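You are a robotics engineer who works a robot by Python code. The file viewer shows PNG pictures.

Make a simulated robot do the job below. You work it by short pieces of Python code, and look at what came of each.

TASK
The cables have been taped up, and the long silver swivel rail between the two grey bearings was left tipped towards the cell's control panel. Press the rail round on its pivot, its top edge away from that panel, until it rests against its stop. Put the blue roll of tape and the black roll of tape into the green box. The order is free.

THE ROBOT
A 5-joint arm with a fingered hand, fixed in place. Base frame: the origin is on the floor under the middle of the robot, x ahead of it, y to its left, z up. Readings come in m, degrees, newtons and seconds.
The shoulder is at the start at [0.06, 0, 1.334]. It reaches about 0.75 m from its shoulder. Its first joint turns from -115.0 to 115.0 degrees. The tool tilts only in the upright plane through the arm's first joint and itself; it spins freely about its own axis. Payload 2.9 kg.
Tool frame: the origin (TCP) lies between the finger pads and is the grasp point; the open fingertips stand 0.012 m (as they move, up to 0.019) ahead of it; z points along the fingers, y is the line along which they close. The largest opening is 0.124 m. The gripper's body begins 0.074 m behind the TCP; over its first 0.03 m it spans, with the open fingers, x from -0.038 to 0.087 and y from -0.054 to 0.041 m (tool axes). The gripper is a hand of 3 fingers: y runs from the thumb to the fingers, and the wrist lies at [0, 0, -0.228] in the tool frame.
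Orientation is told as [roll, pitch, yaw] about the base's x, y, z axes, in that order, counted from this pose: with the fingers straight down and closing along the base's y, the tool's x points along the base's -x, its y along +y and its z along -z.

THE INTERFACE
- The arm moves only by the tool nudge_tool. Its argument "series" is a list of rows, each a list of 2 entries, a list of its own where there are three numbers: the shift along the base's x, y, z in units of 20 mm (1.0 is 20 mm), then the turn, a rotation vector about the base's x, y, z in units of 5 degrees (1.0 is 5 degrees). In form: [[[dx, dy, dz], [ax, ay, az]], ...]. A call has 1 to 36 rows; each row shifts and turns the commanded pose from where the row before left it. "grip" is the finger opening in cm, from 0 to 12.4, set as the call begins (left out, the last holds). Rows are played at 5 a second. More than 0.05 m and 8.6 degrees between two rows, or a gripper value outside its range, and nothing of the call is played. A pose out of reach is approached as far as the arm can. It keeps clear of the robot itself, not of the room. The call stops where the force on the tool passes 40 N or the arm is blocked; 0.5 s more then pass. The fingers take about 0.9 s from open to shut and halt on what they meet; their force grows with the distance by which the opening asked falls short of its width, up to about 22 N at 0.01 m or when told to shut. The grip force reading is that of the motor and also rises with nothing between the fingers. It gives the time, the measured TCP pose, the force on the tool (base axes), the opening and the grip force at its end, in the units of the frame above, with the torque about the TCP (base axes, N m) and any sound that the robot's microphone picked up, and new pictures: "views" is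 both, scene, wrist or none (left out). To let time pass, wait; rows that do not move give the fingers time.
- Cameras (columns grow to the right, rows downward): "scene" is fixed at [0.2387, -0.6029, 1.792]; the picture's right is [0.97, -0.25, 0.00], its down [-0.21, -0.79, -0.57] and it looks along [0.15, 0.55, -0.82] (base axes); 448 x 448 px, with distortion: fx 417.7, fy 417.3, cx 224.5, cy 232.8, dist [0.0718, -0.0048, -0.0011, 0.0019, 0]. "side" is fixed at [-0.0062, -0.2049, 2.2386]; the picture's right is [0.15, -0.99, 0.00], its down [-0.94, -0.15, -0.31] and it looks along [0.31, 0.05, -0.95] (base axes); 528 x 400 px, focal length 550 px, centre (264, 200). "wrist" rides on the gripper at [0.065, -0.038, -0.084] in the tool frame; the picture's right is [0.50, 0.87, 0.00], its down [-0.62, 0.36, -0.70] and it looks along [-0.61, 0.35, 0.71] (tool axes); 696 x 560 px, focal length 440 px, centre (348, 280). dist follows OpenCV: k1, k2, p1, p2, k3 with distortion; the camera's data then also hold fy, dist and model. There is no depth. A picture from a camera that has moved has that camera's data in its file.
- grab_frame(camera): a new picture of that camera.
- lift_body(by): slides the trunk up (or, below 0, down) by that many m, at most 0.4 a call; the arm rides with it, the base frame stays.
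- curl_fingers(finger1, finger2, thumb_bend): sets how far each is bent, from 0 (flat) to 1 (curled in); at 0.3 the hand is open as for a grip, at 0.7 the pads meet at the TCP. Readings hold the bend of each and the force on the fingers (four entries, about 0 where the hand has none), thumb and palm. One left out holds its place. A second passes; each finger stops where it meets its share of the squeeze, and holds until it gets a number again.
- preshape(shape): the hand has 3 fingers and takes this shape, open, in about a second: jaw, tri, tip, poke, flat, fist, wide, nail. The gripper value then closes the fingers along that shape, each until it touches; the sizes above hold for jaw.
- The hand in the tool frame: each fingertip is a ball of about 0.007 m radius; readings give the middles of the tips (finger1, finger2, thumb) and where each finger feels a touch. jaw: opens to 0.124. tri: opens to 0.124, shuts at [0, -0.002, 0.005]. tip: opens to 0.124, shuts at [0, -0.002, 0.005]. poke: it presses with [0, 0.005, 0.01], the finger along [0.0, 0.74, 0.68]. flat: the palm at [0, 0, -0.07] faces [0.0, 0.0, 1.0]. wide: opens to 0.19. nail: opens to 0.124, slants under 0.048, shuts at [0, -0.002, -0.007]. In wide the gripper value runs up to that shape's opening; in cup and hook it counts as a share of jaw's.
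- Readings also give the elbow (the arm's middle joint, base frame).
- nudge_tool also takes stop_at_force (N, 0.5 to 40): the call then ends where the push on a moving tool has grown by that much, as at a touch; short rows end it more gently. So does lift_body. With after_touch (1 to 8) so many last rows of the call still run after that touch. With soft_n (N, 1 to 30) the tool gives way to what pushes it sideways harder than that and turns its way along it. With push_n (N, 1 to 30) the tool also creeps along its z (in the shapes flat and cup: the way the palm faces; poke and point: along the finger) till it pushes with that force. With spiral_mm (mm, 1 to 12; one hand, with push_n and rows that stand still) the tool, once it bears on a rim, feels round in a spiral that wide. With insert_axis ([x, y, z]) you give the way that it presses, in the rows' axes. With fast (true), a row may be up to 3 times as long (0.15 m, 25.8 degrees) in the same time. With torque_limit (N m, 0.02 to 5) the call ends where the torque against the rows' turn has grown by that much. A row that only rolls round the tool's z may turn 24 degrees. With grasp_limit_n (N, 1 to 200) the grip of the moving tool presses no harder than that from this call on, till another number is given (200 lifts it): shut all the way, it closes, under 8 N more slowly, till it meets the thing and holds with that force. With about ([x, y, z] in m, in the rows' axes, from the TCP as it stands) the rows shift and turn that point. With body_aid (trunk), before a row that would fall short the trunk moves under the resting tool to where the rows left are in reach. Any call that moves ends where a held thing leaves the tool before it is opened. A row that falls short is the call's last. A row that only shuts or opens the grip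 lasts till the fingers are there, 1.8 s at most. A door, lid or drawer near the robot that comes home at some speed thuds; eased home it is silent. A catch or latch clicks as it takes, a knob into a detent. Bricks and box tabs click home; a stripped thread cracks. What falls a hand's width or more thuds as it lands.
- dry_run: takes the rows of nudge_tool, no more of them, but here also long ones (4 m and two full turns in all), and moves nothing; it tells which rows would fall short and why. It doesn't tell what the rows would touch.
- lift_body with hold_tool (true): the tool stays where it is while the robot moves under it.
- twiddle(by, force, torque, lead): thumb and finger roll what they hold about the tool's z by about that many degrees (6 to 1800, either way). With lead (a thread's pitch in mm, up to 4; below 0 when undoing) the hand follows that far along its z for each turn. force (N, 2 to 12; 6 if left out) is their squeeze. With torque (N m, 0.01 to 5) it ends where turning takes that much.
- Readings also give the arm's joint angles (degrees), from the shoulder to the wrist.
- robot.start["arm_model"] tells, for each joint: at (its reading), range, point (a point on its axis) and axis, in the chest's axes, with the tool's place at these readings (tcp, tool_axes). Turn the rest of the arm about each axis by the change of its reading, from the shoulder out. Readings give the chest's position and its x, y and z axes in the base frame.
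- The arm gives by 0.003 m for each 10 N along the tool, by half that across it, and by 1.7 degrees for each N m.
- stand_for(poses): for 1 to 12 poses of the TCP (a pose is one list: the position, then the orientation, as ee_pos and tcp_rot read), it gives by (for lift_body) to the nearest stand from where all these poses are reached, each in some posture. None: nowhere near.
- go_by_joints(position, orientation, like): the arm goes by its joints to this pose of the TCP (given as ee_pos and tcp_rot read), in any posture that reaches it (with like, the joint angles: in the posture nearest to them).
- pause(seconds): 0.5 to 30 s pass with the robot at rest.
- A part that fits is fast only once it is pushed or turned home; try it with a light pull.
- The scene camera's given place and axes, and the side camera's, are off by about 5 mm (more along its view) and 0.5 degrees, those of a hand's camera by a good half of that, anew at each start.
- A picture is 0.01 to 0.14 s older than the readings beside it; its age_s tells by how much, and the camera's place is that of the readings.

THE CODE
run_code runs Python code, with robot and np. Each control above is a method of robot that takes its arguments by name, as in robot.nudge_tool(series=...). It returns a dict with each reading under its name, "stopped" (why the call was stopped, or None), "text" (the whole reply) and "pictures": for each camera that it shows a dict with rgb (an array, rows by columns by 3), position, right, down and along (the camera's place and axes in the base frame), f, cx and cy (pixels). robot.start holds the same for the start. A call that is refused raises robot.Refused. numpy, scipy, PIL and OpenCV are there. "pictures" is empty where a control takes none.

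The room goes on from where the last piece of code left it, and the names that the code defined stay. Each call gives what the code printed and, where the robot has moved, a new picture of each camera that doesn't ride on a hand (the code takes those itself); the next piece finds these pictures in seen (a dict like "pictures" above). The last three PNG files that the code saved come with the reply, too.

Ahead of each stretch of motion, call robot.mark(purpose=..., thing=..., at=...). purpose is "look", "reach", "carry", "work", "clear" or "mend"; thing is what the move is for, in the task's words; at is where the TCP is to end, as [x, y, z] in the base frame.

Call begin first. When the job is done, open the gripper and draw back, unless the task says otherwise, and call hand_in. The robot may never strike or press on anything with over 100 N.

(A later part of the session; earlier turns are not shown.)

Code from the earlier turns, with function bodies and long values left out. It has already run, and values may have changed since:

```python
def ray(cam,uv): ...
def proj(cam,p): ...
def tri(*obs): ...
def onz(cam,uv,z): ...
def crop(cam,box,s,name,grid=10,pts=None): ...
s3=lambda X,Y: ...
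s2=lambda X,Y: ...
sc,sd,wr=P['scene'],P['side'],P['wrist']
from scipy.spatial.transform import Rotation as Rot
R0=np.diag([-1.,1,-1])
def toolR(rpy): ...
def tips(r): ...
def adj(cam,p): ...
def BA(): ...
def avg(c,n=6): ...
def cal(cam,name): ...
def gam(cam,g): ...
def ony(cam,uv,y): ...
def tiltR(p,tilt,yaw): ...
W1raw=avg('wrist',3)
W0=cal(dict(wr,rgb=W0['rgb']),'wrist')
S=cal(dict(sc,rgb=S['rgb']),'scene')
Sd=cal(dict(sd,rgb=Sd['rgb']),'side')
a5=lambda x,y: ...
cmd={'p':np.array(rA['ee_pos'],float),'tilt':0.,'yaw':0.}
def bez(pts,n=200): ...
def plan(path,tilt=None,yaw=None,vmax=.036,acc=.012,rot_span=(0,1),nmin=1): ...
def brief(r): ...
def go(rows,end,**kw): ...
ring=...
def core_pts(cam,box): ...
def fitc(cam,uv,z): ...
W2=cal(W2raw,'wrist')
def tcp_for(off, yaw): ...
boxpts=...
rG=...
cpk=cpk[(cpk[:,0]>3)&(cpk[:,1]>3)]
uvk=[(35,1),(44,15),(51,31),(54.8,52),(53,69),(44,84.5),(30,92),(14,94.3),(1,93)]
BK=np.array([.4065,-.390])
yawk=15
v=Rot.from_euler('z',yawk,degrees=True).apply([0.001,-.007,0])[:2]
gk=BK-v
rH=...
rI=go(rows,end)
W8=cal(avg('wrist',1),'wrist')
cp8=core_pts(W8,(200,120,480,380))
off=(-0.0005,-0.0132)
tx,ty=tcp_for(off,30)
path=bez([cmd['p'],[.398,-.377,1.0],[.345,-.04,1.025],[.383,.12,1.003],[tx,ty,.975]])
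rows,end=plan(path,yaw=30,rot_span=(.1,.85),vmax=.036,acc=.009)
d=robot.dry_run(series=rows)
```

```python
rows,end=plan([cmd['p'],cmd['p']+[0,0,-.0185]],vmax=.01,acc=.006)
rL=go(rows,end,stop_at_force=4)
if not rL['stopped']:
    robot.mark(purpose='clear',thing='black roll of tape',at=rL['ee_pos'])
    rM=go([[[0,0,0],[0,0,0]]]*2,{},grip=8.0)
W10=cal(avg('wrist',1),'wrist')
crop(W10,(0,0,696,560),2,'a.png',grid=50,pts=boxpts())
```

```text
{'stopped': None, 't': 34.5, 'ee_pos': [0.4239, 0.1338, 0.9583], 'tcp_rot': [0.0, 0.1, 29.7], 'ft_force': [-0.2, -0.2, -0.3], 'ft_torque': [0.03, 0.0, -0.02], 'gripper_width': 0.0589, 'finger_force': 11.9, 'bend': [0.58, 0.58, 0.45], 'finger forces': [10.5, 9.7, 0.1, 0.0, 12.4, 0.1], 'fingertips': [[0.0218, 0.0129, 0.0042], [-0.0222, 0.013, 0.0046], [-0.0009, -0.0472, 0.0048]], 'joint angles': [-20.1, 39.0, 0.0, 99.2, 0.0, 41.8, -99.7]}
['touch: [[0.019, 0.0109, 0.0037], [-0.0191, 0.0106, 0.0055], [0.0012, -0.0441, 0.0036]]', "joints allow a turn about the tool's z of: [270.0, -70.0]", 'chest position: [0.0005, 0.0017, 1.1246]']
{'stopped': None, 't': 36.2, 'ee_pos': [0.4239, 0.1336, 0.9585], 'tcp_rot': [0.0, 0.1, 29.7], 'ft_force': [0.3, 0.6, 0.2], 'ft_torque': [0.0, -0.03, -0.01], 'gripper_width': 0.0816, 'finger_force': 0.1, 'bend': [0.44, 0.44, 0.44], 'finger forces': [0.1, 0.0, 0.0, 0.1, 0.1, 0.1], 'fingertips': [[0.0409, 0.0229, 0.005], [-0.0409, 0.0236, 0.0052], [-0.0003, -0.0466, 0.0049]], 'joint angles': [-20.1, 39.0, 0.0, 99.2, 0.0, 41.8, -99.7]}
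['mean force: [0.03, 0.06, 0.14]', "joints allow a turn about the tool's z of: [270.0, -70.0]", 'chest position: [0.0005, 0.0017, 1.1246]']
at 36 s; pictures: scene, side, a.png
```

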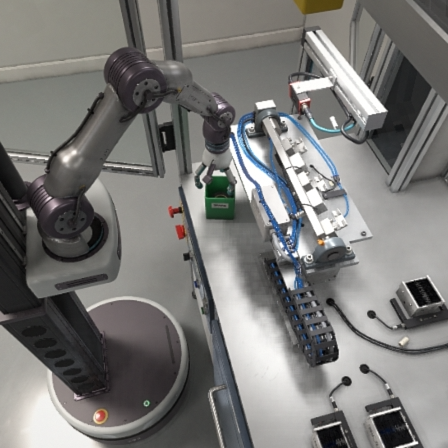

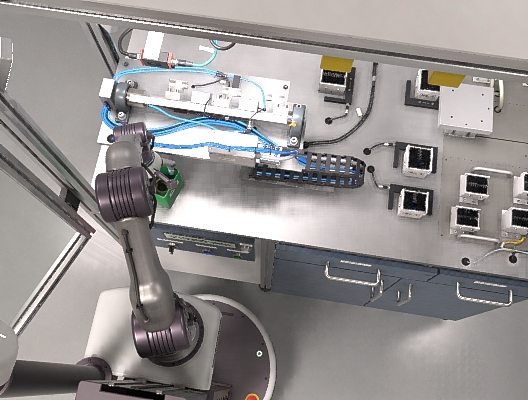

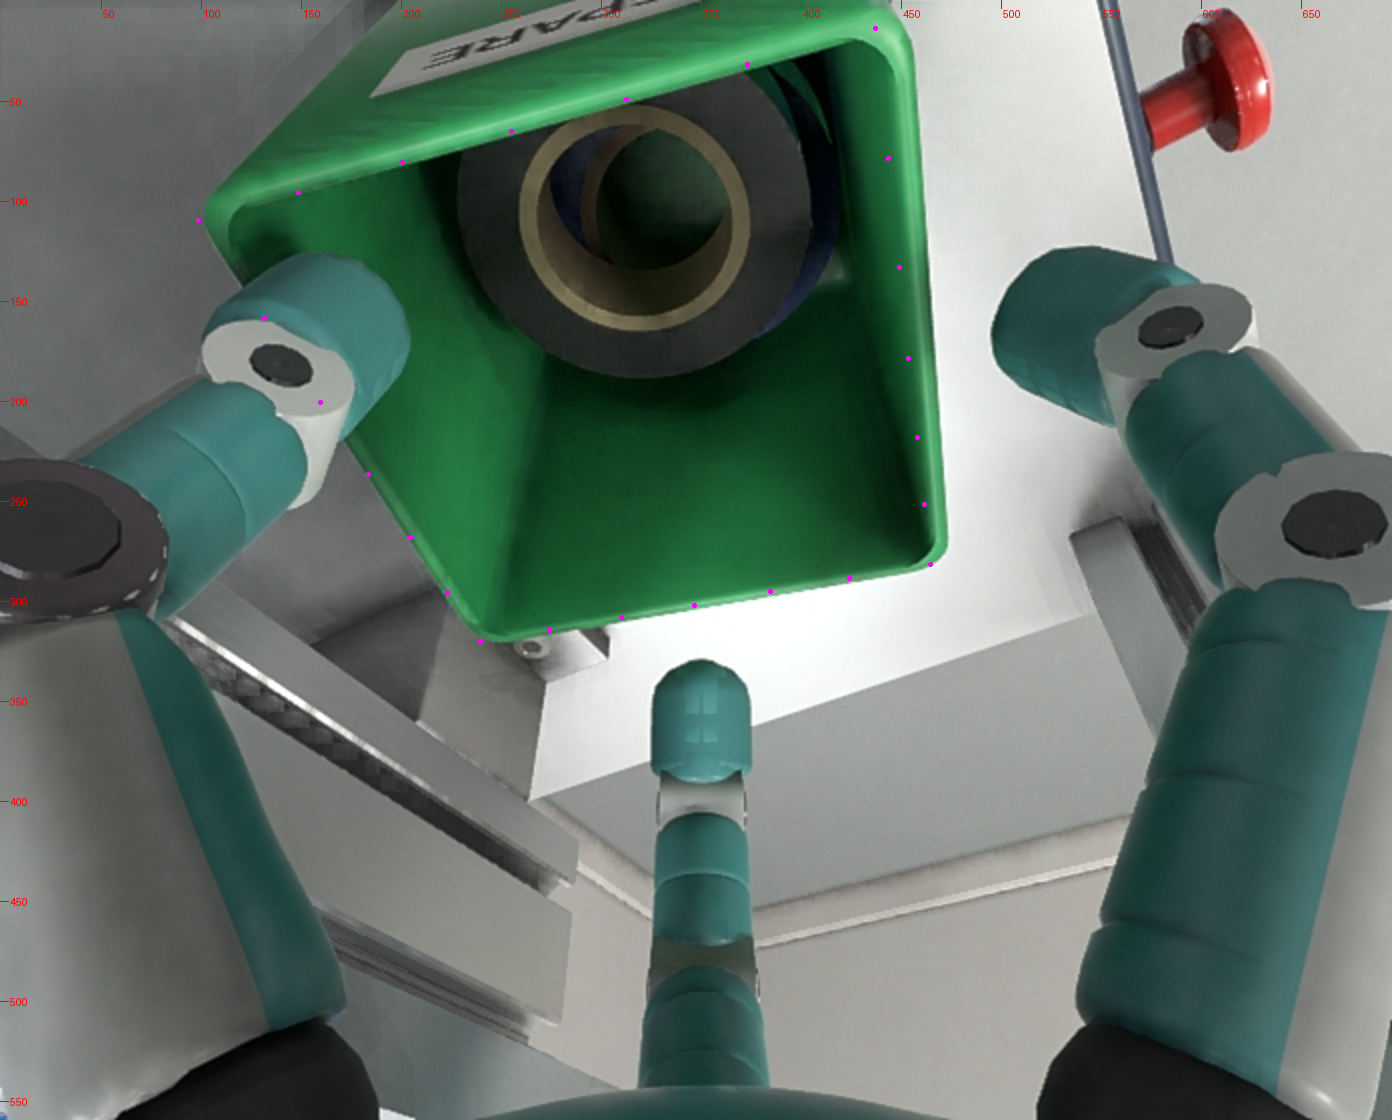

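```python
W1=cal(W1raw,'wrist'); W0=cal(dict(wr,rgb=W0['rgb']),'wrist'); S=cal(dict(sc,rgb=S['rgb']),'scene'); Sd=cal(dict(sd,rgb=Sd['rgb']),'side')
def line_xz(cam,uv):
    o,d=ray(cam,uv); n=np.array([-d[2],d[0]]); n/=np.linalg.norm(n); return n,n@o[[0,2]]
def edge(*obs):
    L=[line_xz(c,u) for c,u in obs]; A=np.array([l[0] for l in L]);b=np.array([l[1] for l in L]); s=np.linalg.lstsq(A,b,rcond=None)[0]; return s.round(4),(A@s-b).round(4)
print('front top',edge((W0,(260,250.3)),(W0,(160,206.5)),(W1,(270,515.5)),(W1,(200,503.5)),(S,(316.8,235.3)),(S,(262.2,119.6)),(Sd,(200,111.3))))
print('back top',edge((W0,(260,267.7)),(W0,(195,241.5)),(W1,(270,539.8)),(S,(323.4,232.3)),(S,(267.8,116.6)),(Sd,(186,100.8))))
# hub tangents
L=[(line_xz(W0,(330,252)),1),(line_xz(W1,(310,453.5)),1),(line_xz(W0,(328,297)),-1),(line_xz(S,(280,129)),-1),(line_xz(S,(263,130.5)),1)]
A=np.array([[*l[0],-s] for l,s in L]);b=np.array([l[1] for l,s in L]); s=np.linalg.lstsq(A,b,rcond=None)[0]; print('hub',s.round(4),(A@s-b).round(4))
def curve_match(camA,uvA,camB,poly):
    poly=np.array(poly,float); t=np.linspace(0,len(poly)-1,300); Q=np.c_[np.interp(t,range(len(poly)),poly[:,0]),np.interp(t,range(len(poly)),poly[:,1])]
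    best=min((tri((camA,uvA),(camB,q)) for q in Q),key=lambda r:np.abs(r[1]).sum()); return best[0]
thick=[(232,136),(237,152),(243,169),(249,178),(256,185),(259,194),(263,203),(272,220)]
for u in [(100,85),(140,100),(180,106),(220,113),(260,127)]: print('thick',curve_match(W0,u,S,thick))
thin=[(270,140),(271,155),(273,168),(277,182),(281,196),(286,206)]
for u in [(140,143),(180,168),(220,189),(260,211)]: print('thin',curve_match(W0,u,S,thin))
bund=[(240,135),(246,152),(256,163),(270,174),(283,184),(291,197),(294,212)]
for u in [(120,150),(160,166),(200,171),(260,174)]: print('bundle',curve_match(W0,u,S,bund))
print('wire',onz(W0,(141,200),1.087),'block',onz(W0,(202,214),1.07),onz(W0,(237,230),1.07))
print('sensor', tri((S,(303.5,105.5)),(Sd,(172,61))), tri((S,(311,119)),(Sd,(192,64))))
```

```text
front top (array([0.5593, 1.0852]), array([-0.0027, -0.0001,  0.0006,  0.0004,  0.0002,  0.0001,  0.0017]))
back top (array([0.5735, 1.093 ]), array([-0.001 , -0.0002,  0.0006,  0.0017,  0.0005, -0.0014]))
hub [0.5835 1.0566 0.0208] [ 0.0001  0.0003 -0.0008  0.0008 -0.0004]
thick [ 0.444  -0.0071  1.1486]
thick [0.4473 0.0099 1.1393]
thick [0.4554 0.026  1.1123]
thick [0.4697 0.0466 1.071 ]
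thick [0.473  0.0757 1.0562]
thin [ 0.5423 -0.0031  1.0412]
thin [0.5443 0.0317 1.0479]
thin [0.5497 0.0673 1.0449]
thin [0.5602 0.1075 1.037 ]
bundle [ 5.0400e-01 -3.0000e-04  1.1117e+00]
bundle [0.4567 0.0329 1.1735]
bundle [0.569  0.0455 1.0052]
bundle [0.5466 0.0965 1.0006]
wire [0.559  0.0159 1.087 ] block [0.5628 0.0613 1.07  ] [0.5644 0.0929 1.07  ]
sensor (array([0.6086, 0.0856, 1.202 ]), [array([ 0., -0.]), array([-0.,  0.])]) (array([0.6095, 0.0422, 1.2   ]), [array([ 0., -0.]), array([-0.,  0.])])
at 36 s; pictures: none, as the robot has not moved
```

```python
thick1=[(108,336),(180,334),(250,333),(290,341),(330,360),(370,381),(410,395)]
for u in [(180,106),(220,113),(260,127),(300,143),(340,164)]: print('thick',curve_match(W0,u,W1,thick1))
thin1=[(140,400),(180,412),(210,426),(240,450),(275,466)]
for u in [(220,189),(260,211),(285,238)]: print('thin',curve_match(W0,u,W1,thin1))
b1=[(122,361),(200,361),(260,365),(320,373)]
for u in [(200,168),(240,171),(280,174)]: print('bundle',curve_match(W0,u,W1,b1))
for y in (.03,): 
    print([proj(Sd,[x,y,z]).round(1) for x,z in [(.49,1.05),(.49,1.07),(.54,1.05)]])
PRE=np.array([.520,.039,1.108])
cmd['p']=np.array([.4233,.1343,.9575])
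path=bez([cmd['p'],[.395,.135,1.03],[.37,.09,1.13],[.46,.039,1.135],PRE])
az=np.degrees(np.arctan2(PRE[1],PRE[0]-.06))
rows,end=plan(path,tilt=40,yaw=-90+az,rot_span=(.2,.97),vmax=.016,acc=.008)
print(len(rows),max(np.linalg.norm(r[1])*5 for r in rows)); print(robot.dry_run(series=rows)['text'])
# sweep of a rough hand model
def handpts(op):
    rt=op/2+.007; pts=[]
    for a in (30,150,270):
        e=np.array([np.cos(np.radians(a)),np.sin(np.radians(a)),0])
        pts+= [e*rt+[0,0,.005], e*(.035+.45*rt)+[0,0,-.025], e*(.034+.22*rt)+[0,0,-.047], e*.034+[0,0,-.07]]
    pts+=[np.array([.075,-.044,-.088]),np.array([.065,-.038,-.075])]
    return np.array(pts)
p=cmd['p'].copy();R=tiltR(p,0,30)
for r in rows:
    p=p+np.array(r[0])*.02;R=Rot.from_rotvec(np.radians(np.array(r[1])*5))*R
    H=p+R.apply(handpts(.06)@R0)
    m=H[:,2]<1.09
    print(p.round(3),'maxx low',H[m,0].max().round(3) if m.any() else None,'minz',H[:,2].min().round(3),'maxy',H[:,1].max().round(3))
```

```text
thick [0.4897 0.0305 1.0501]
thick [0.4782 0.046  1.055 ]
thick [0.4818 0.0767 1.0394]
thick [0.486  0.1124 1.0245]
thick [0.4847 0.1508 1.0281]
thin [0.5523 0.0673 1.0414]
thin [0.5539 0.1063 1.0453]
thin [0.5674 0.1378 1.0505]
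bundle [0.556  0.0473 1.0193]
bundle [0.5416 0.0778 1.0181]
bundle [0.5266 0.1108 1.0176]
[array([194.5, 143.6]), array([193.5, 140.1]), array([198.6, 124.5])]
20 8.602885632093027
every row is in reach
fingertips at the last pose, as now bent (base frame): [[0.537, 0.082, 1.118], [0.544, 0.0, 1.118], [0.487, 0.037, 1.073]]
[0.421 0.134 0.963] maxx low 0.447 minz 0.958 maxy 0.179
[0.417 0.134 0.975] maxx low 0.443 minz 0.97 maxy 0.178
[0.412 0.132 0.989] maxx low 0.438 minz 0.984 maxy 0.176
[0.408 0.129 1.004] maxx low 0.434 minz 0.999 maxy 0.174
[0.405 0.125 1.018] maxx low 0.433 minz 1.012 maxy 0.168
[0.402 0.121 1.033] maxx low 0.435 minz 1.025 maxy 0.158
[0.401 0.115 1.047] maxx low 0.438 minz 1.038 maxy 0.147
[0.401 0.109 1.061] maxx low 0.433 minz 1.052 maxy 0.134
[0.403 0.102 1.074] maxx low 0.438 minz 1.064 maxy 0.131
[0.408 0.094 1.087] maxx low 0.4 minz 1.077 maxy 0.129
[0.414 0.085 1.098] maxx low 0.402 minz 1.086 maxy 0.125
[0.423 0.076 1.107] maxx low None minz 1.093 maxy 0.12
[0.433 0.068 1.114] maxx low None minz 1.098 maxy 0.115
[0.446 0.06  1.118] maxx low None minz 1.1 maxy 0.109
[0.459 0.053 1.12 ] maxx low None minz 1.099 maxy 0.103
[0.474 0.048 1.12 ] maxx low None minz 1.097 maxy 0.098
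[0.488 0.043 1.118] maxx low None minz 1.093 maxy 0.097
[0.503 0.04  1.114] maxx low 0.477 minz 1.088 maxy 0.103
[0.515 0.039 1.11 ] maxx low 0.49 minz 1.082 maxy 0.106
[0.52  0.039 1.108] maxx low 0.495 minz 1.08 maxy 0.106
at 36 s; pictures: scene, side
```

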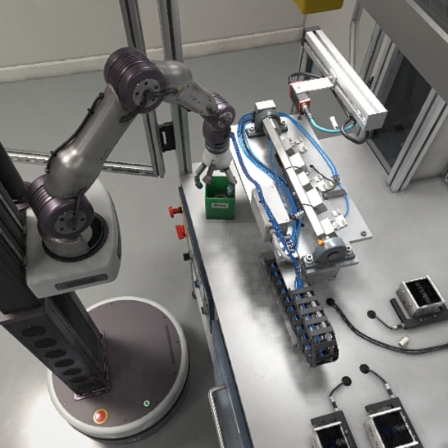

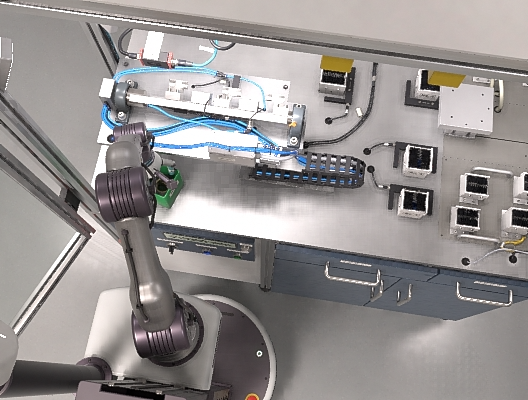

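```python
PRE=np.array([.508,.039,1.120])
path=bez([cmd['p'],[.395,.135,1.03],[.375,.09,1.13],[.45,.039,1.14],PRE])
az=np.degrees(np.arctan2(PRE[1],PRE[0]-.06))
rows,end=plan(path,tilt=40,yaw=-90+az,rot_span=(.14,1.0),vmax=.0155,acc=.008)
mx=max(np.linalg.norm(r[1])*5 for r in rows); print(len(rows),mx)
assert mx<8.5
robot.mark(purpose='reach',thing='long silver swivel rail',at=[.545,.039,1.079])
rN=go(rows,end,grip=4.0,grasp_limit_n=200)
if not rN['stopped']:
    rO=robot.preshape(shape='poke'); brief(rO)
    W11=cal(avg('wrist',1),'wrist')
    S3=cal(avg('scene',3),'scene'); Sd3=cal(avg('side',3),'side')
    railpts=[[x,y,z] for x,z in [(.5593,1.0852),(.5735,1.093)] for y in np.arange(-.16,.19,.02)]
    crop(W11,(0,0,696,560),2,'a.png',grid=50,pts=railpts)
    crop(S3,(170,90,350,240),7,'b.png',pts=tips(rO))
    crop(Sd3,(120,60,300,200),7,'c.png',pts=tips(rO))
```

```text
20 7.662870351537631
{'stopped': None, 't': 40.7, 'ee_pos': [0.5073, 0.0391, 1.1181], 'tcp_rot': [39.9, 0.0, -85.3], 'ft_force': [-0.6, -0.4, 0.3], 'ft_torque': [0.0, 0.01, -0.04], 'gripper_width': 0.0406, 'finger_force': 0.1, 'bend': [0.57, 0.57, 0.57], 'finger forces': [0.0, 0.0, 0.1, 0.1, 0.0, 0.1], 'fingertips': [[0.0232, 0.0126, 0.0049], [-0.0227, 0.0139, 0.0054], [0.0004, -0.0274, 0.0051]], 'joint angles': [-4.7, 13.7, 0.0, 113.4, 0.0, 13.0, 0.1]}
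["joints allow a turn about the tool's z of: [170.0, -170.0]", 'chest position: [0.0004, 0.0029, 1.1256]']
{'stopped': None, 't': 42.3, 'ee_pos': [0.5054, 0.0402, 1.1186], 'tcp_rot': [39.9, -0.1, -85.2], 'ft_force': [0.4, 0.9, 0.3], 'ft_torque': [-0.01, 0.04, 0.01], 'gripper_width': 0.0, 'finger_force': 0.1, 'bend': [0.78, 0.78, 0.89], 'finger forces': [0.0, 0.1, 0.1, 0.0, 0.0, 0.0], 'fingertips': [[0.0125, 0.0073, -0.0259], [-0.0129, 0.0081, -0.0261], [-0.0001, 0.0048, 0.0039]], 'joint angles': [-4.8, 13.7, 0.0, 113.3, 0.0, 13.1, 0.0]}
['chest position: [0.0004, 0.003, 1.1256]']
at 42 s; pictures: scene, side, a.png, b.png, c.png
```

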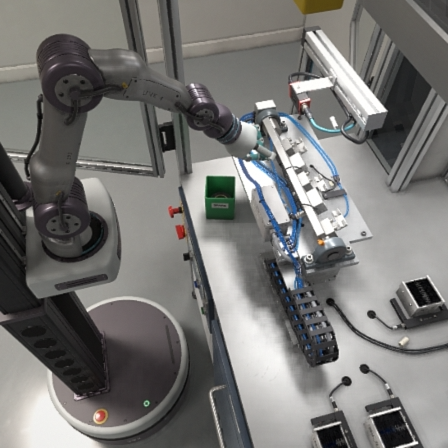

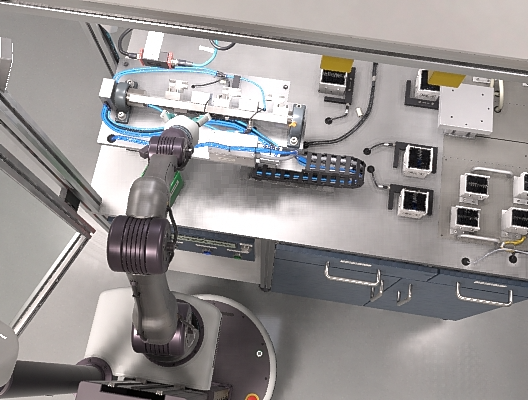

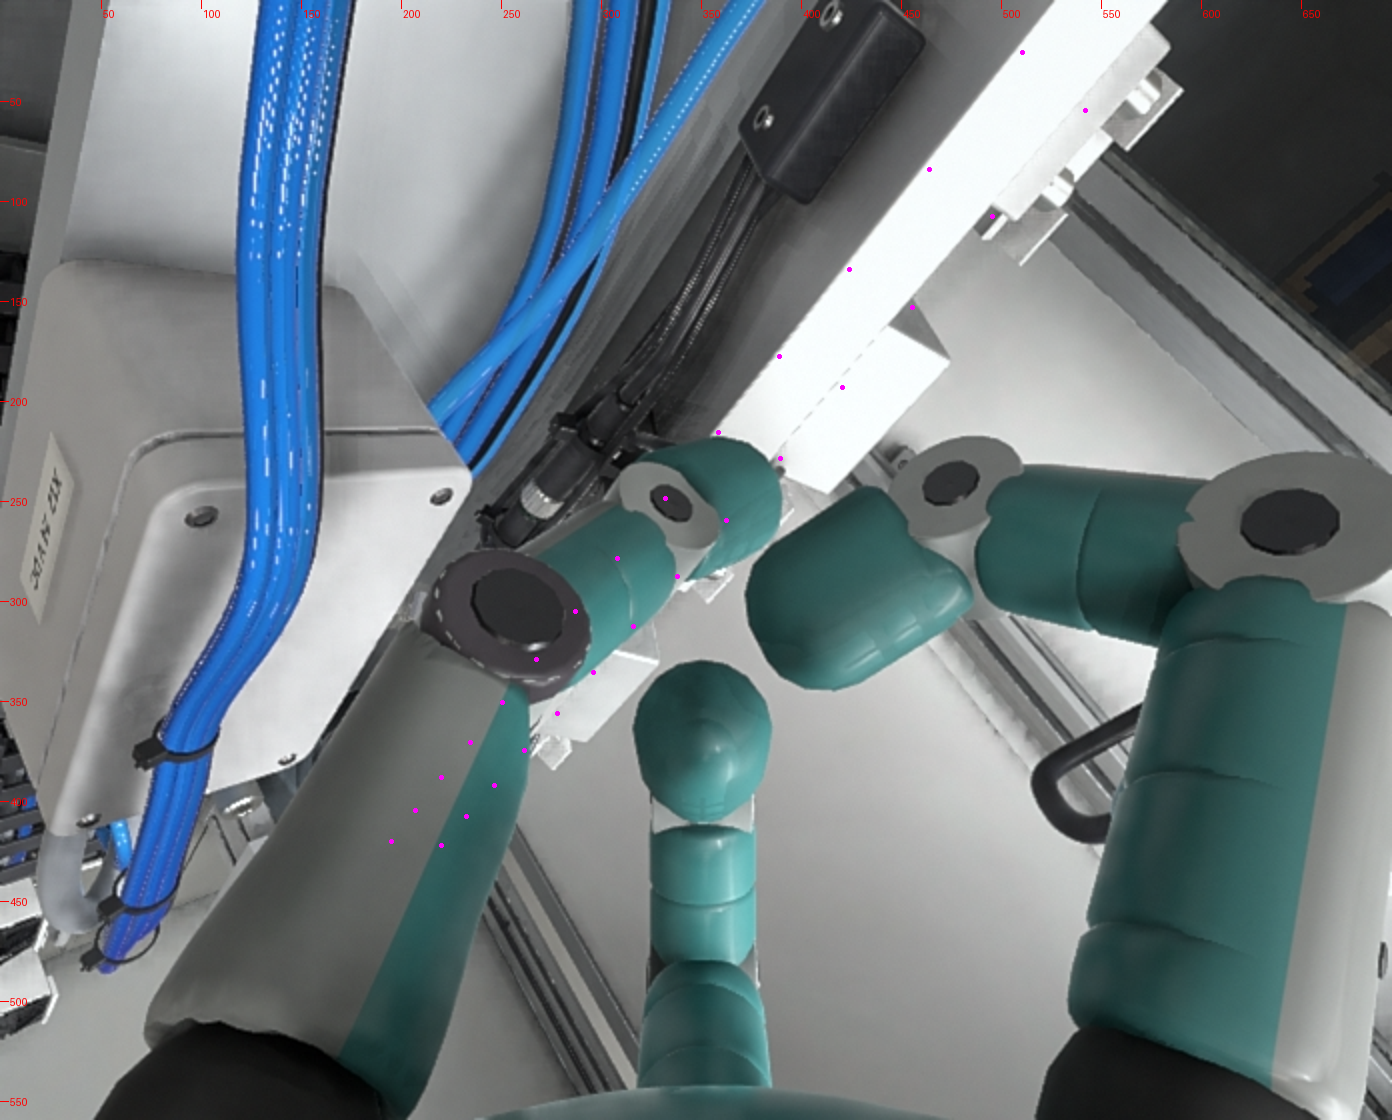

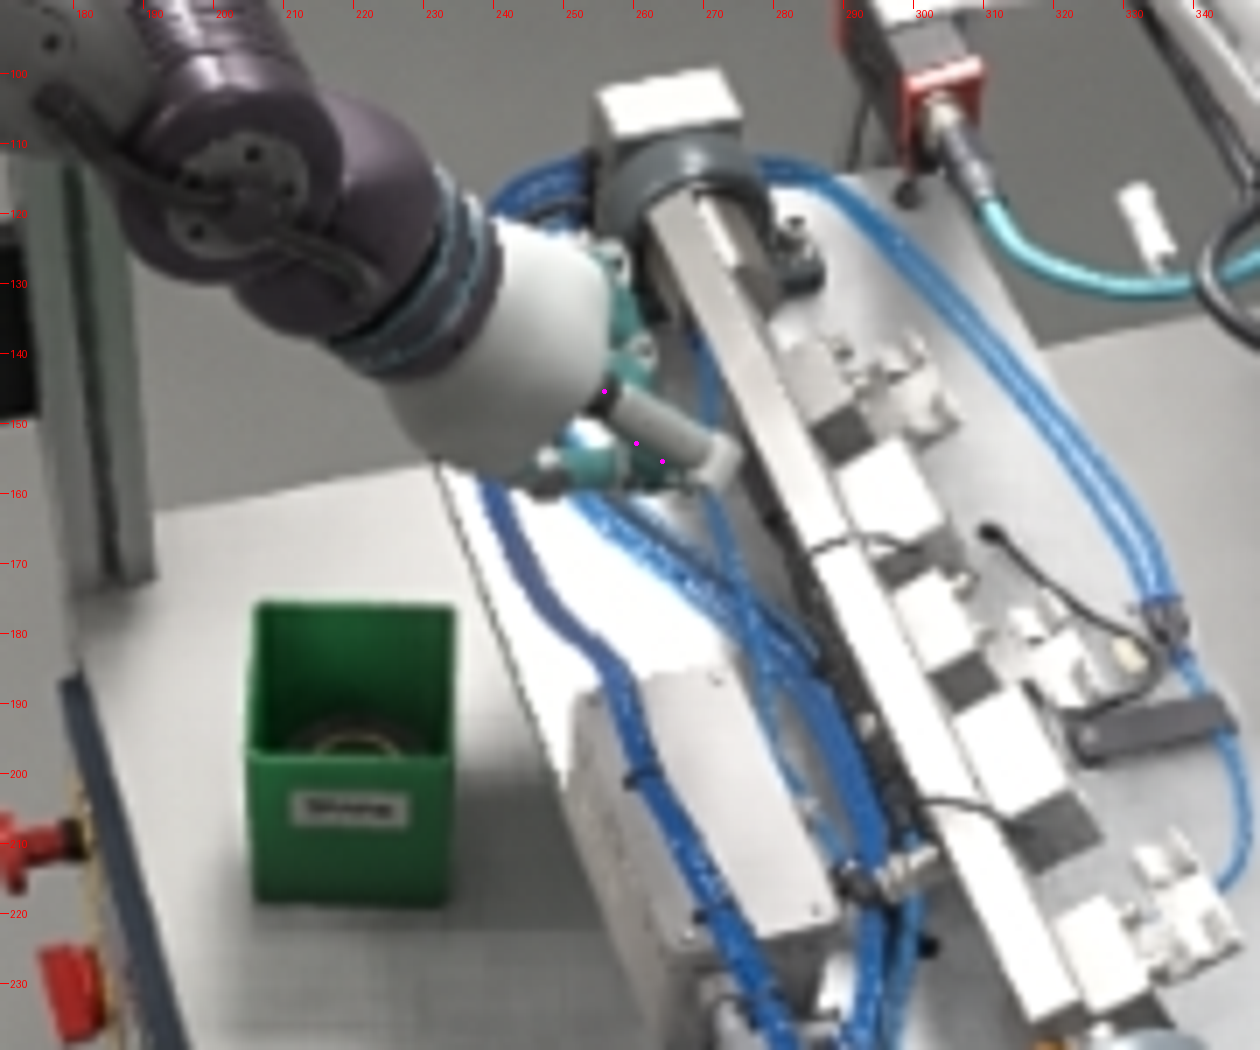

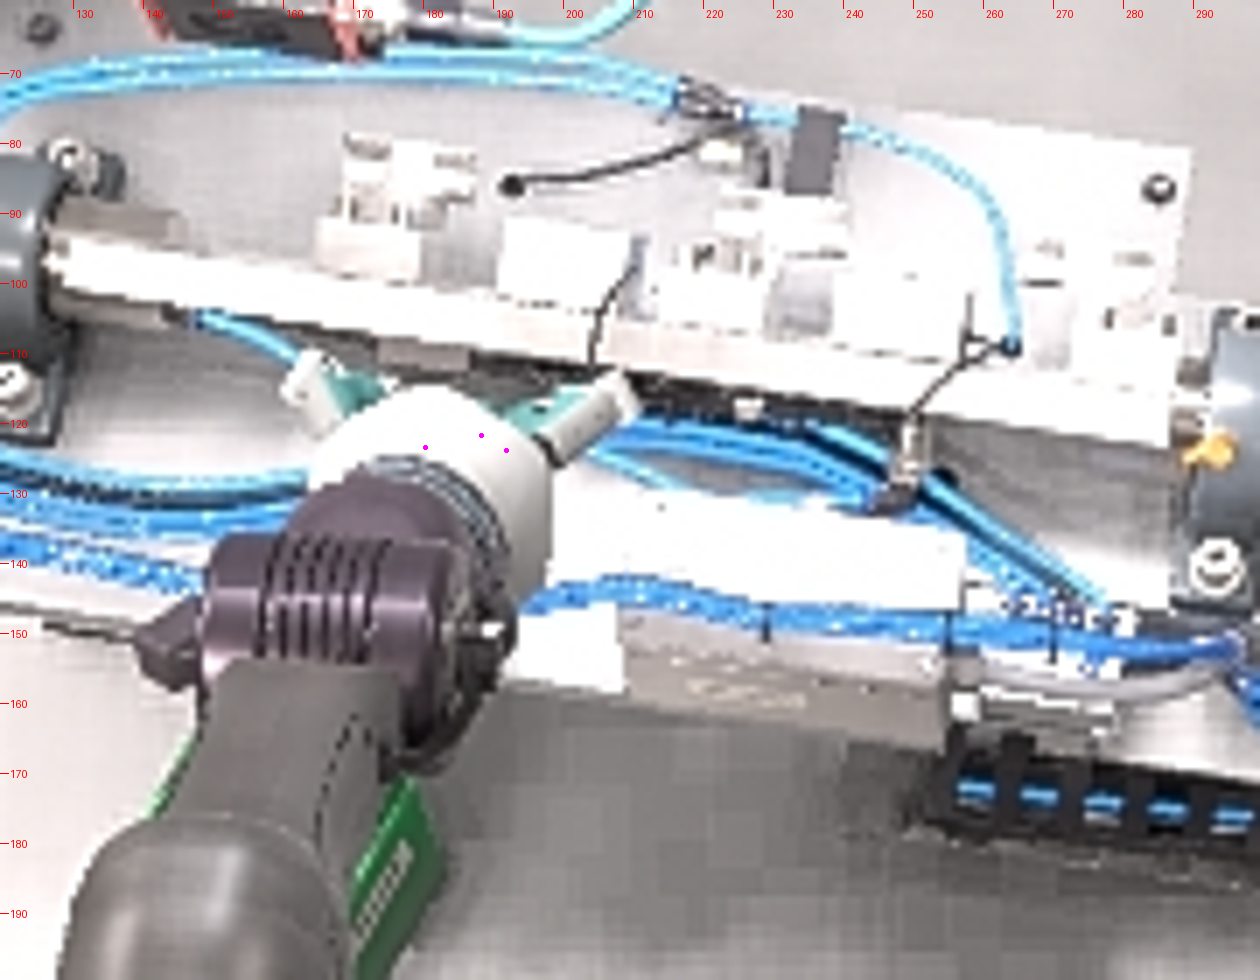

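```python
print('front top',edge((W0,(260,250.3)),(W0,(160,206.5)),(W1,(270,515.5)),(W11,(455,86)),(W11,(383,178)),(S,(316.8,235.3)),(S,(262.2,119.6))))
PIV=np.array([.585,1.050]); B0=np.array([.5554,1.076]); TOFF=np.array([.0062,.0001])
def arc(deg):
    a=np.radians(deg); v=B0-PIV; b=PIV+np.array([v[0]*np.cos(a)+v[1]*np.sin(a),-v[0]*np.sin(a)+v[1]*np.cos(a)])-TOFF
    return np.array([b[0],.040,b[1]])
cmd['p']=np.array([.5065,.0396,1.1185])
A0=arc(0)+[-.007,0,-.001]
rows,end=plan(bez([cmd['p'],[.518,.04,1.095],[.530,.04,1.077],A0]),vmax=.016,acc=.007)
rP=go(rows,end)
W12=cal(avg('wrist',1),'wrist')
crop(W12,(0,0,696,560),2,'a.png',grid=50,pts=railpts)
print(tips(rP))
```

```text
front top (array([0.5607, 1.0835]), array([-0.0027, -0.0001, -0.0005,  0.0011,  0.0009,  0.0008,  0.0007]))
{'stopped': None, 't': 43.9, 'ee_pos': [0.5434, 0.0402, 1.0768], 'tcp_rot': [39.8, -0.2, -85.4], 'ft_force': [0.4, -0.5, -0.2], 'ft_torque': [0.02, 0.0, 0.01], 'gripper_width': 0.0, 'finger_force': 0.1, 'bend': [0.78, 0.78, 0.9], 'finger forces': [0.0, 0.0, 0.0, 0.1, 0.0, 0.0], 'fingertips': [[0.0134, 0.0075, -0.0274], [-0.0146, 0.008, -0.0283], [0.0002, -0.0001, 0.0049]], 'joint angles': [-4.6, 23.8, 0.0, 109.0, 0.0, 7.3, -0.2]}
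["joints allow a turn about the tool's z of: [170.0, -170.0]", 'chest position: [0.0008, 0.003, 1.1256]']
[array([0.53057916, 0.05270221, 1.10260486]), array([0.53263309, 0.0247807 , 1.1037141 ]), array([0.54643489, 0.04063142, 1.07297072])]
at 44 s; pictures: scene, side, a.png
```

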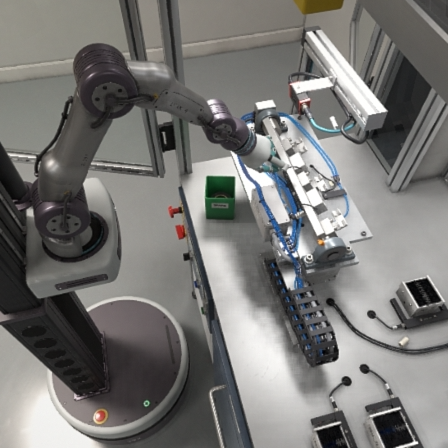

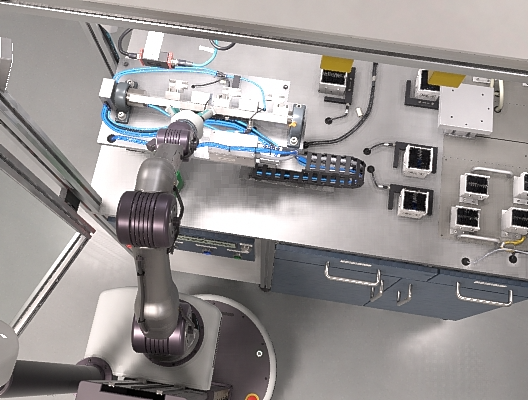

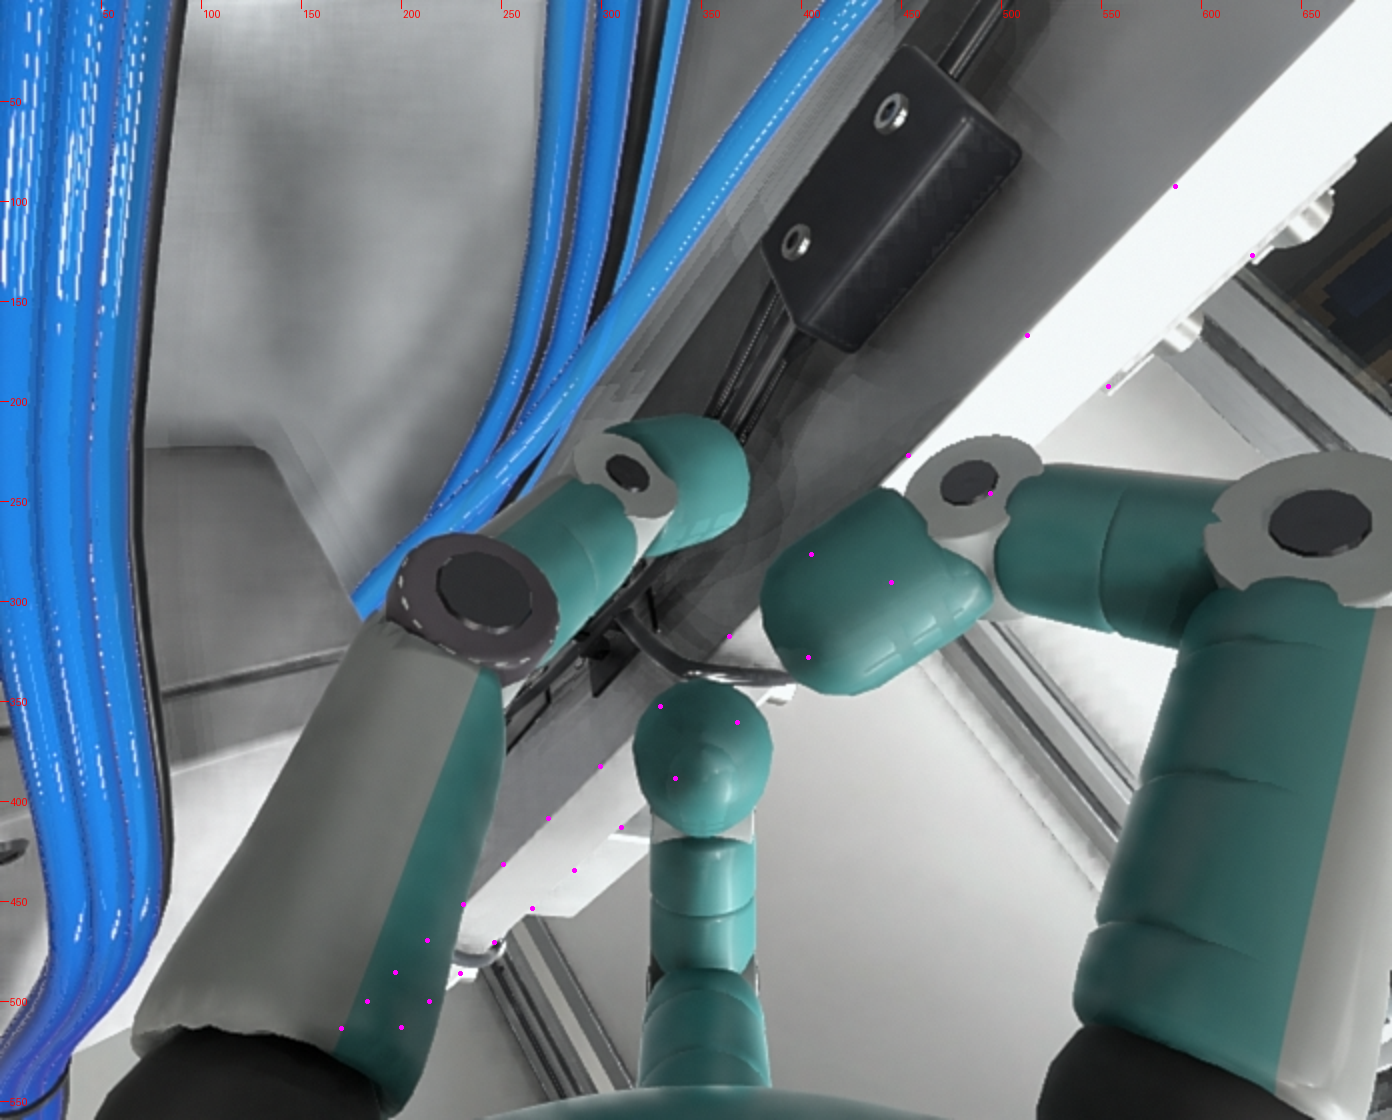

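```python
TOFF=np.array([.0032,-.0038]); B0=np.array([.5558,1.0755])
cmd['p']=np.array([.5430,.040,1.0762])
pts=[cmd['p']+(arc(0)-cmd['p'])*k/3 for k in (1,2,3)]+[arc(a) for a in np.arange(3,61,3)]
rows=[];p=cmd['p'].copy()
for q in pts: rows.append([((q-p)/.02).tolist(),[0,0,0]]);p=q
robot.mark(purpose='work',thing='long silver swivel rail',at=arc(45).tolist())
rQ=go(rows,{'p':p},stop_at_force=12)
print(rQ['text'])
def tipang(r):
    t=tips(r)[2]; v=np.array([t[0],t[2]])-PIV; v0=B0-PIV
    return t.round(4),np.degrees(np.arctan2(v[0],v[1])-np.arctan2(v0[0],v0[1])).round(1),np.linalg.norm(v).round(4)
print(tipang(rQ))
def railat(deg):
    a=np.radians(deg);out=[]
    for x,z in [(.5593,1.0852),(.5735,1.093)]:
        v=np.array([x,z])-PIV; b=PIV+np.array([v[0]*np.cos(a)+v[1]*np.sin(a),-v[0]*np.sin(a)+v[1]*np.cos(a)])
        out+=[[b[0],y,b[1]] for y in np.arange(-.175,.2,.0231)]
    return out
W13=cal(avg('wrist',1),'wrist'); S4=cal(avg('scene',3),'scene')
crop(W13,(0,0,696,560),2,'a.png',grid=50,pts=railat(tipang(rQ)[1]))
crop(S4,(220,90,380,280),7,'b.png')
```

```text
{'stopped': "stopped in row 16: the force on the tool changed by as much as was asked; the commanded pose now lies on the row's line, as far along as the tool got", 't': 47.6, 'ee_pos': [0.5643, 0.041, 1.0905], 'tcp_rot': [39.2, -0.3, -85.2], 'ft_force': [-5.4, -0.7, -2.7], 'ft_torque': [0.01, 0.07, -0.05], 'gripper_width': 0.0, 'finger_force': 0.1, 'bend': [0.78, 0.78, 0.95], 'finger forces': [0.0, 0.0, 0.0, 0.1, 6.7, 0.0], 'fingertips': [[0.0134, 0.0075, -0.0274], [-0.0146, 0.008, -0.0283], [-0.0003, 0.0055, 0.0018]], 'joint angles': [-4.4, 26.5, 0.0, 99.8, 0.0, 14.4, -0.4]}
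['touch: [-, -, [-0.0039, 0.0072, 0.0095]]', "joints allow a turn about the tool's z of: [170.0, -170.0]", 'chest position: [0.0005, 0.0011, 1.1251]', "stopped in row 16: the force on the tool changed by as much as was asked; the commanded pose now lies on the row's line, as far along as the tool got"]
t: 47.6
ee_pos: [0.5643, 0.041, 1.0905]
tcp_rot: [39.2, -0.3, -85.2]
ft_force: [-5.4, -0.7, -2.7]
ft_torque: [0.01, 0.07, -0.05]
gripper_width: 0.0
finger_force: 0.1
shape: poke
bend: [0.78, 0.78, 0.95]
finger forces: [0.0, 0.0, 0.0, 0.1, 6.7, 0.0]
fingertips: [[0.0134, 0.0075, -0.0274], [-0.0146, 0.008, -0.0283], [-0.0003, 0.0055, 0.0018]]
touch: [-, -, [-0.0039, 0.0072, 0.0095]]
joint angles: [-4.4, 26.5, 0.0, 99.8, 0.0, 14.4, -0.4]
elbow: [0.2177, 0.0128, 1.3721]
joints allow a turn about the tool's z of: [170.0, -170.0]
trunk travel left (down, up): [-0.667, 0.323]
chest position: [0.0005, 0.0011, 1.1251]
chest axes: [[1.0, 0.0, 0.0007], [0.0, 1.0, -0.0012], [-0.0007, 0.0012, 1.0]]
stopped in row 16: the force on the tool changed by as much as was asked; the commanded pose now lies on the row's line, as far along as the tool got
(array([0.5697, 0.0412, 1.0926]), np.float64(29.1), np.float64(0.0452))
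at 48 s; pictures: scene, side, a.png, b.png
```

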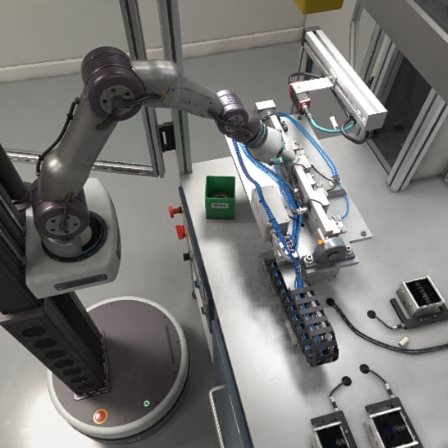

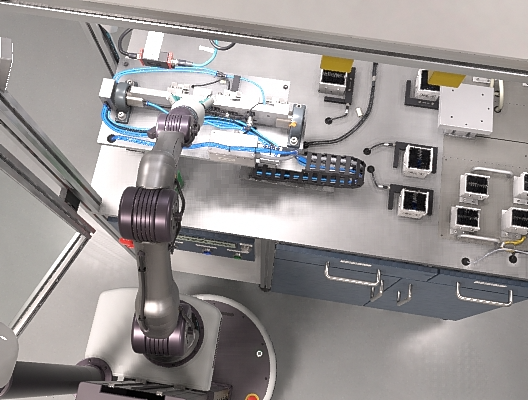

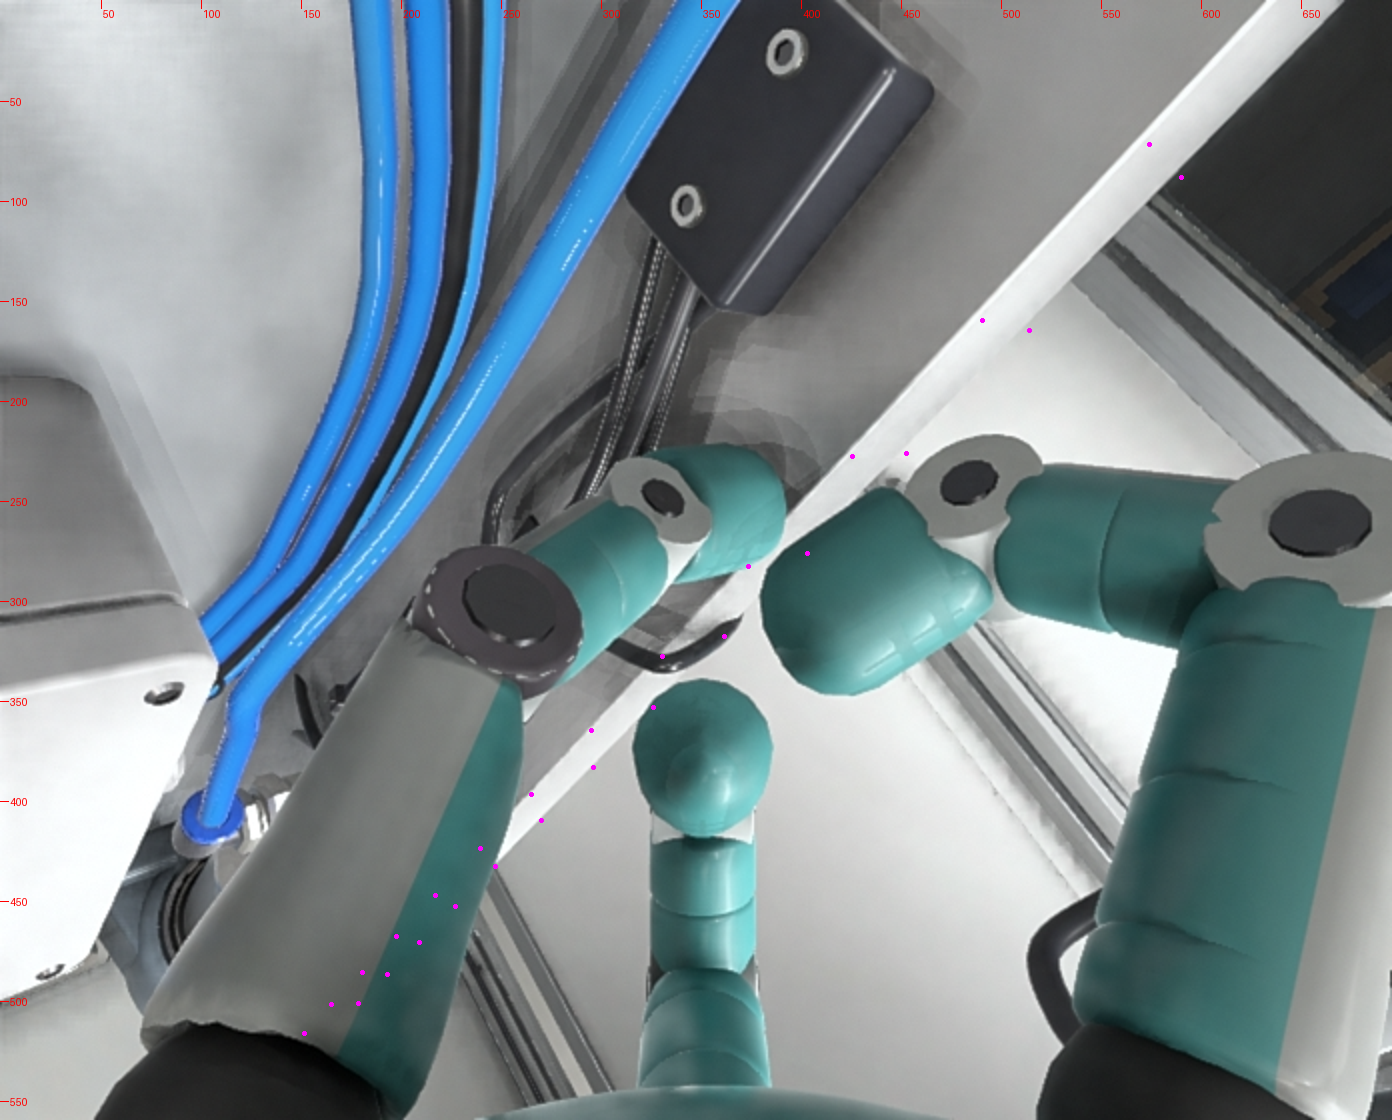

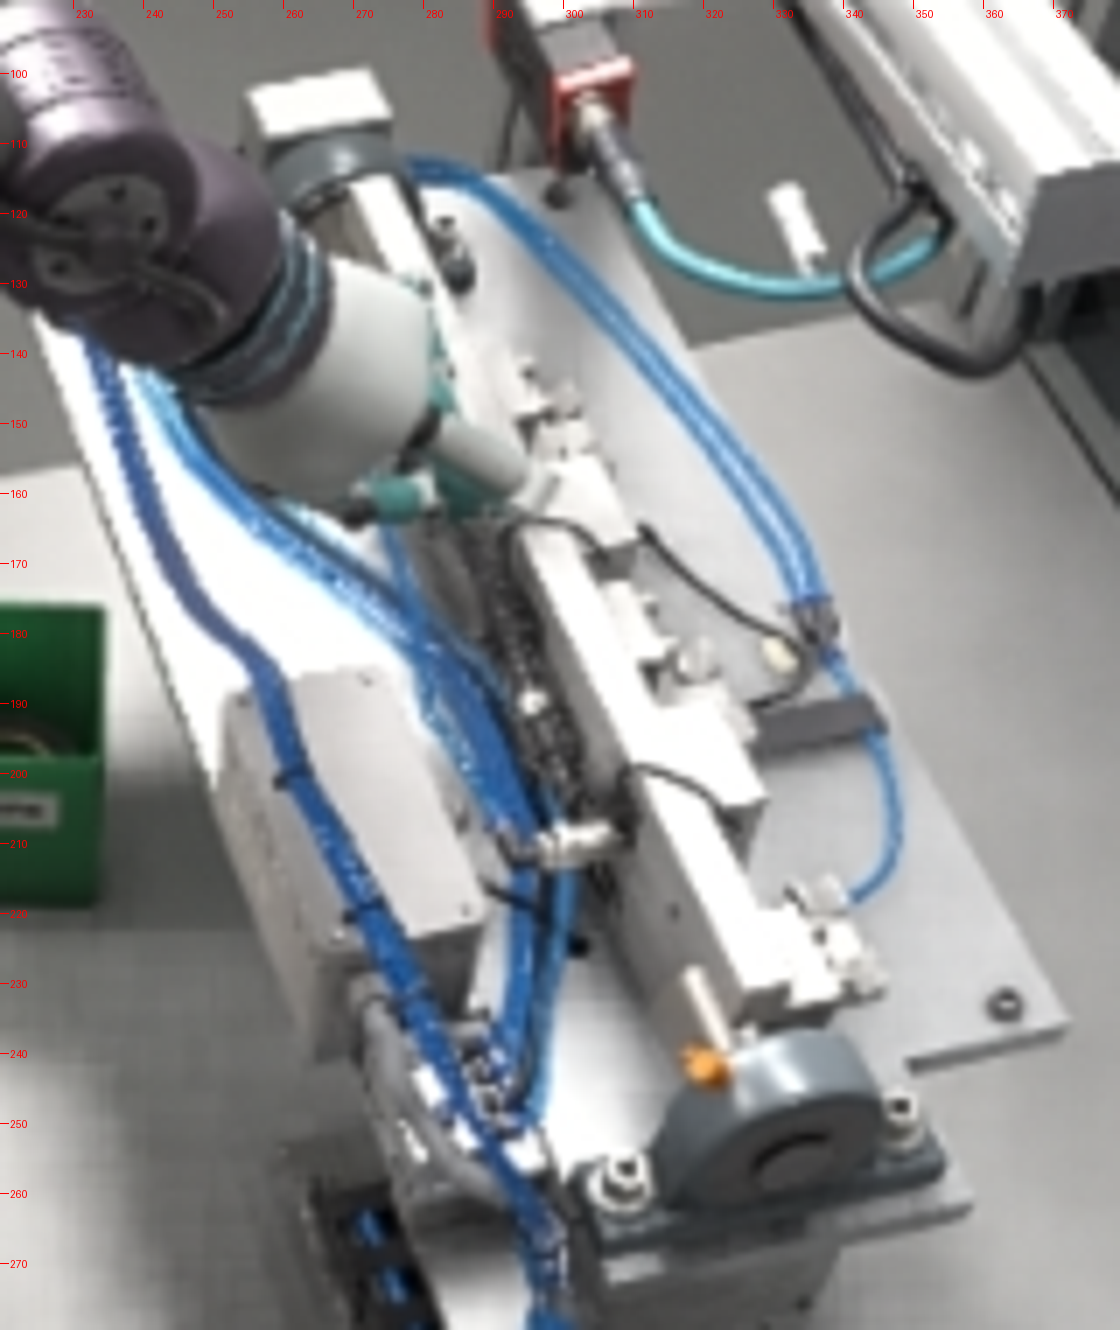

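```python
S4=cal(avg('scene',6),'scene'); Sd4=cal(avg('side',6),'side')
crop(gam(S4,2.2),(285,185,360,260),15,'a.png')
crop(gam(Sd4,3),(210,70,310,145),13,'b.png')
crop(gam(S4,2.2),(245,95,320,170),15,'c.png')
```

```text
at 48 s; pictures: a.png, b.png, c.png
```

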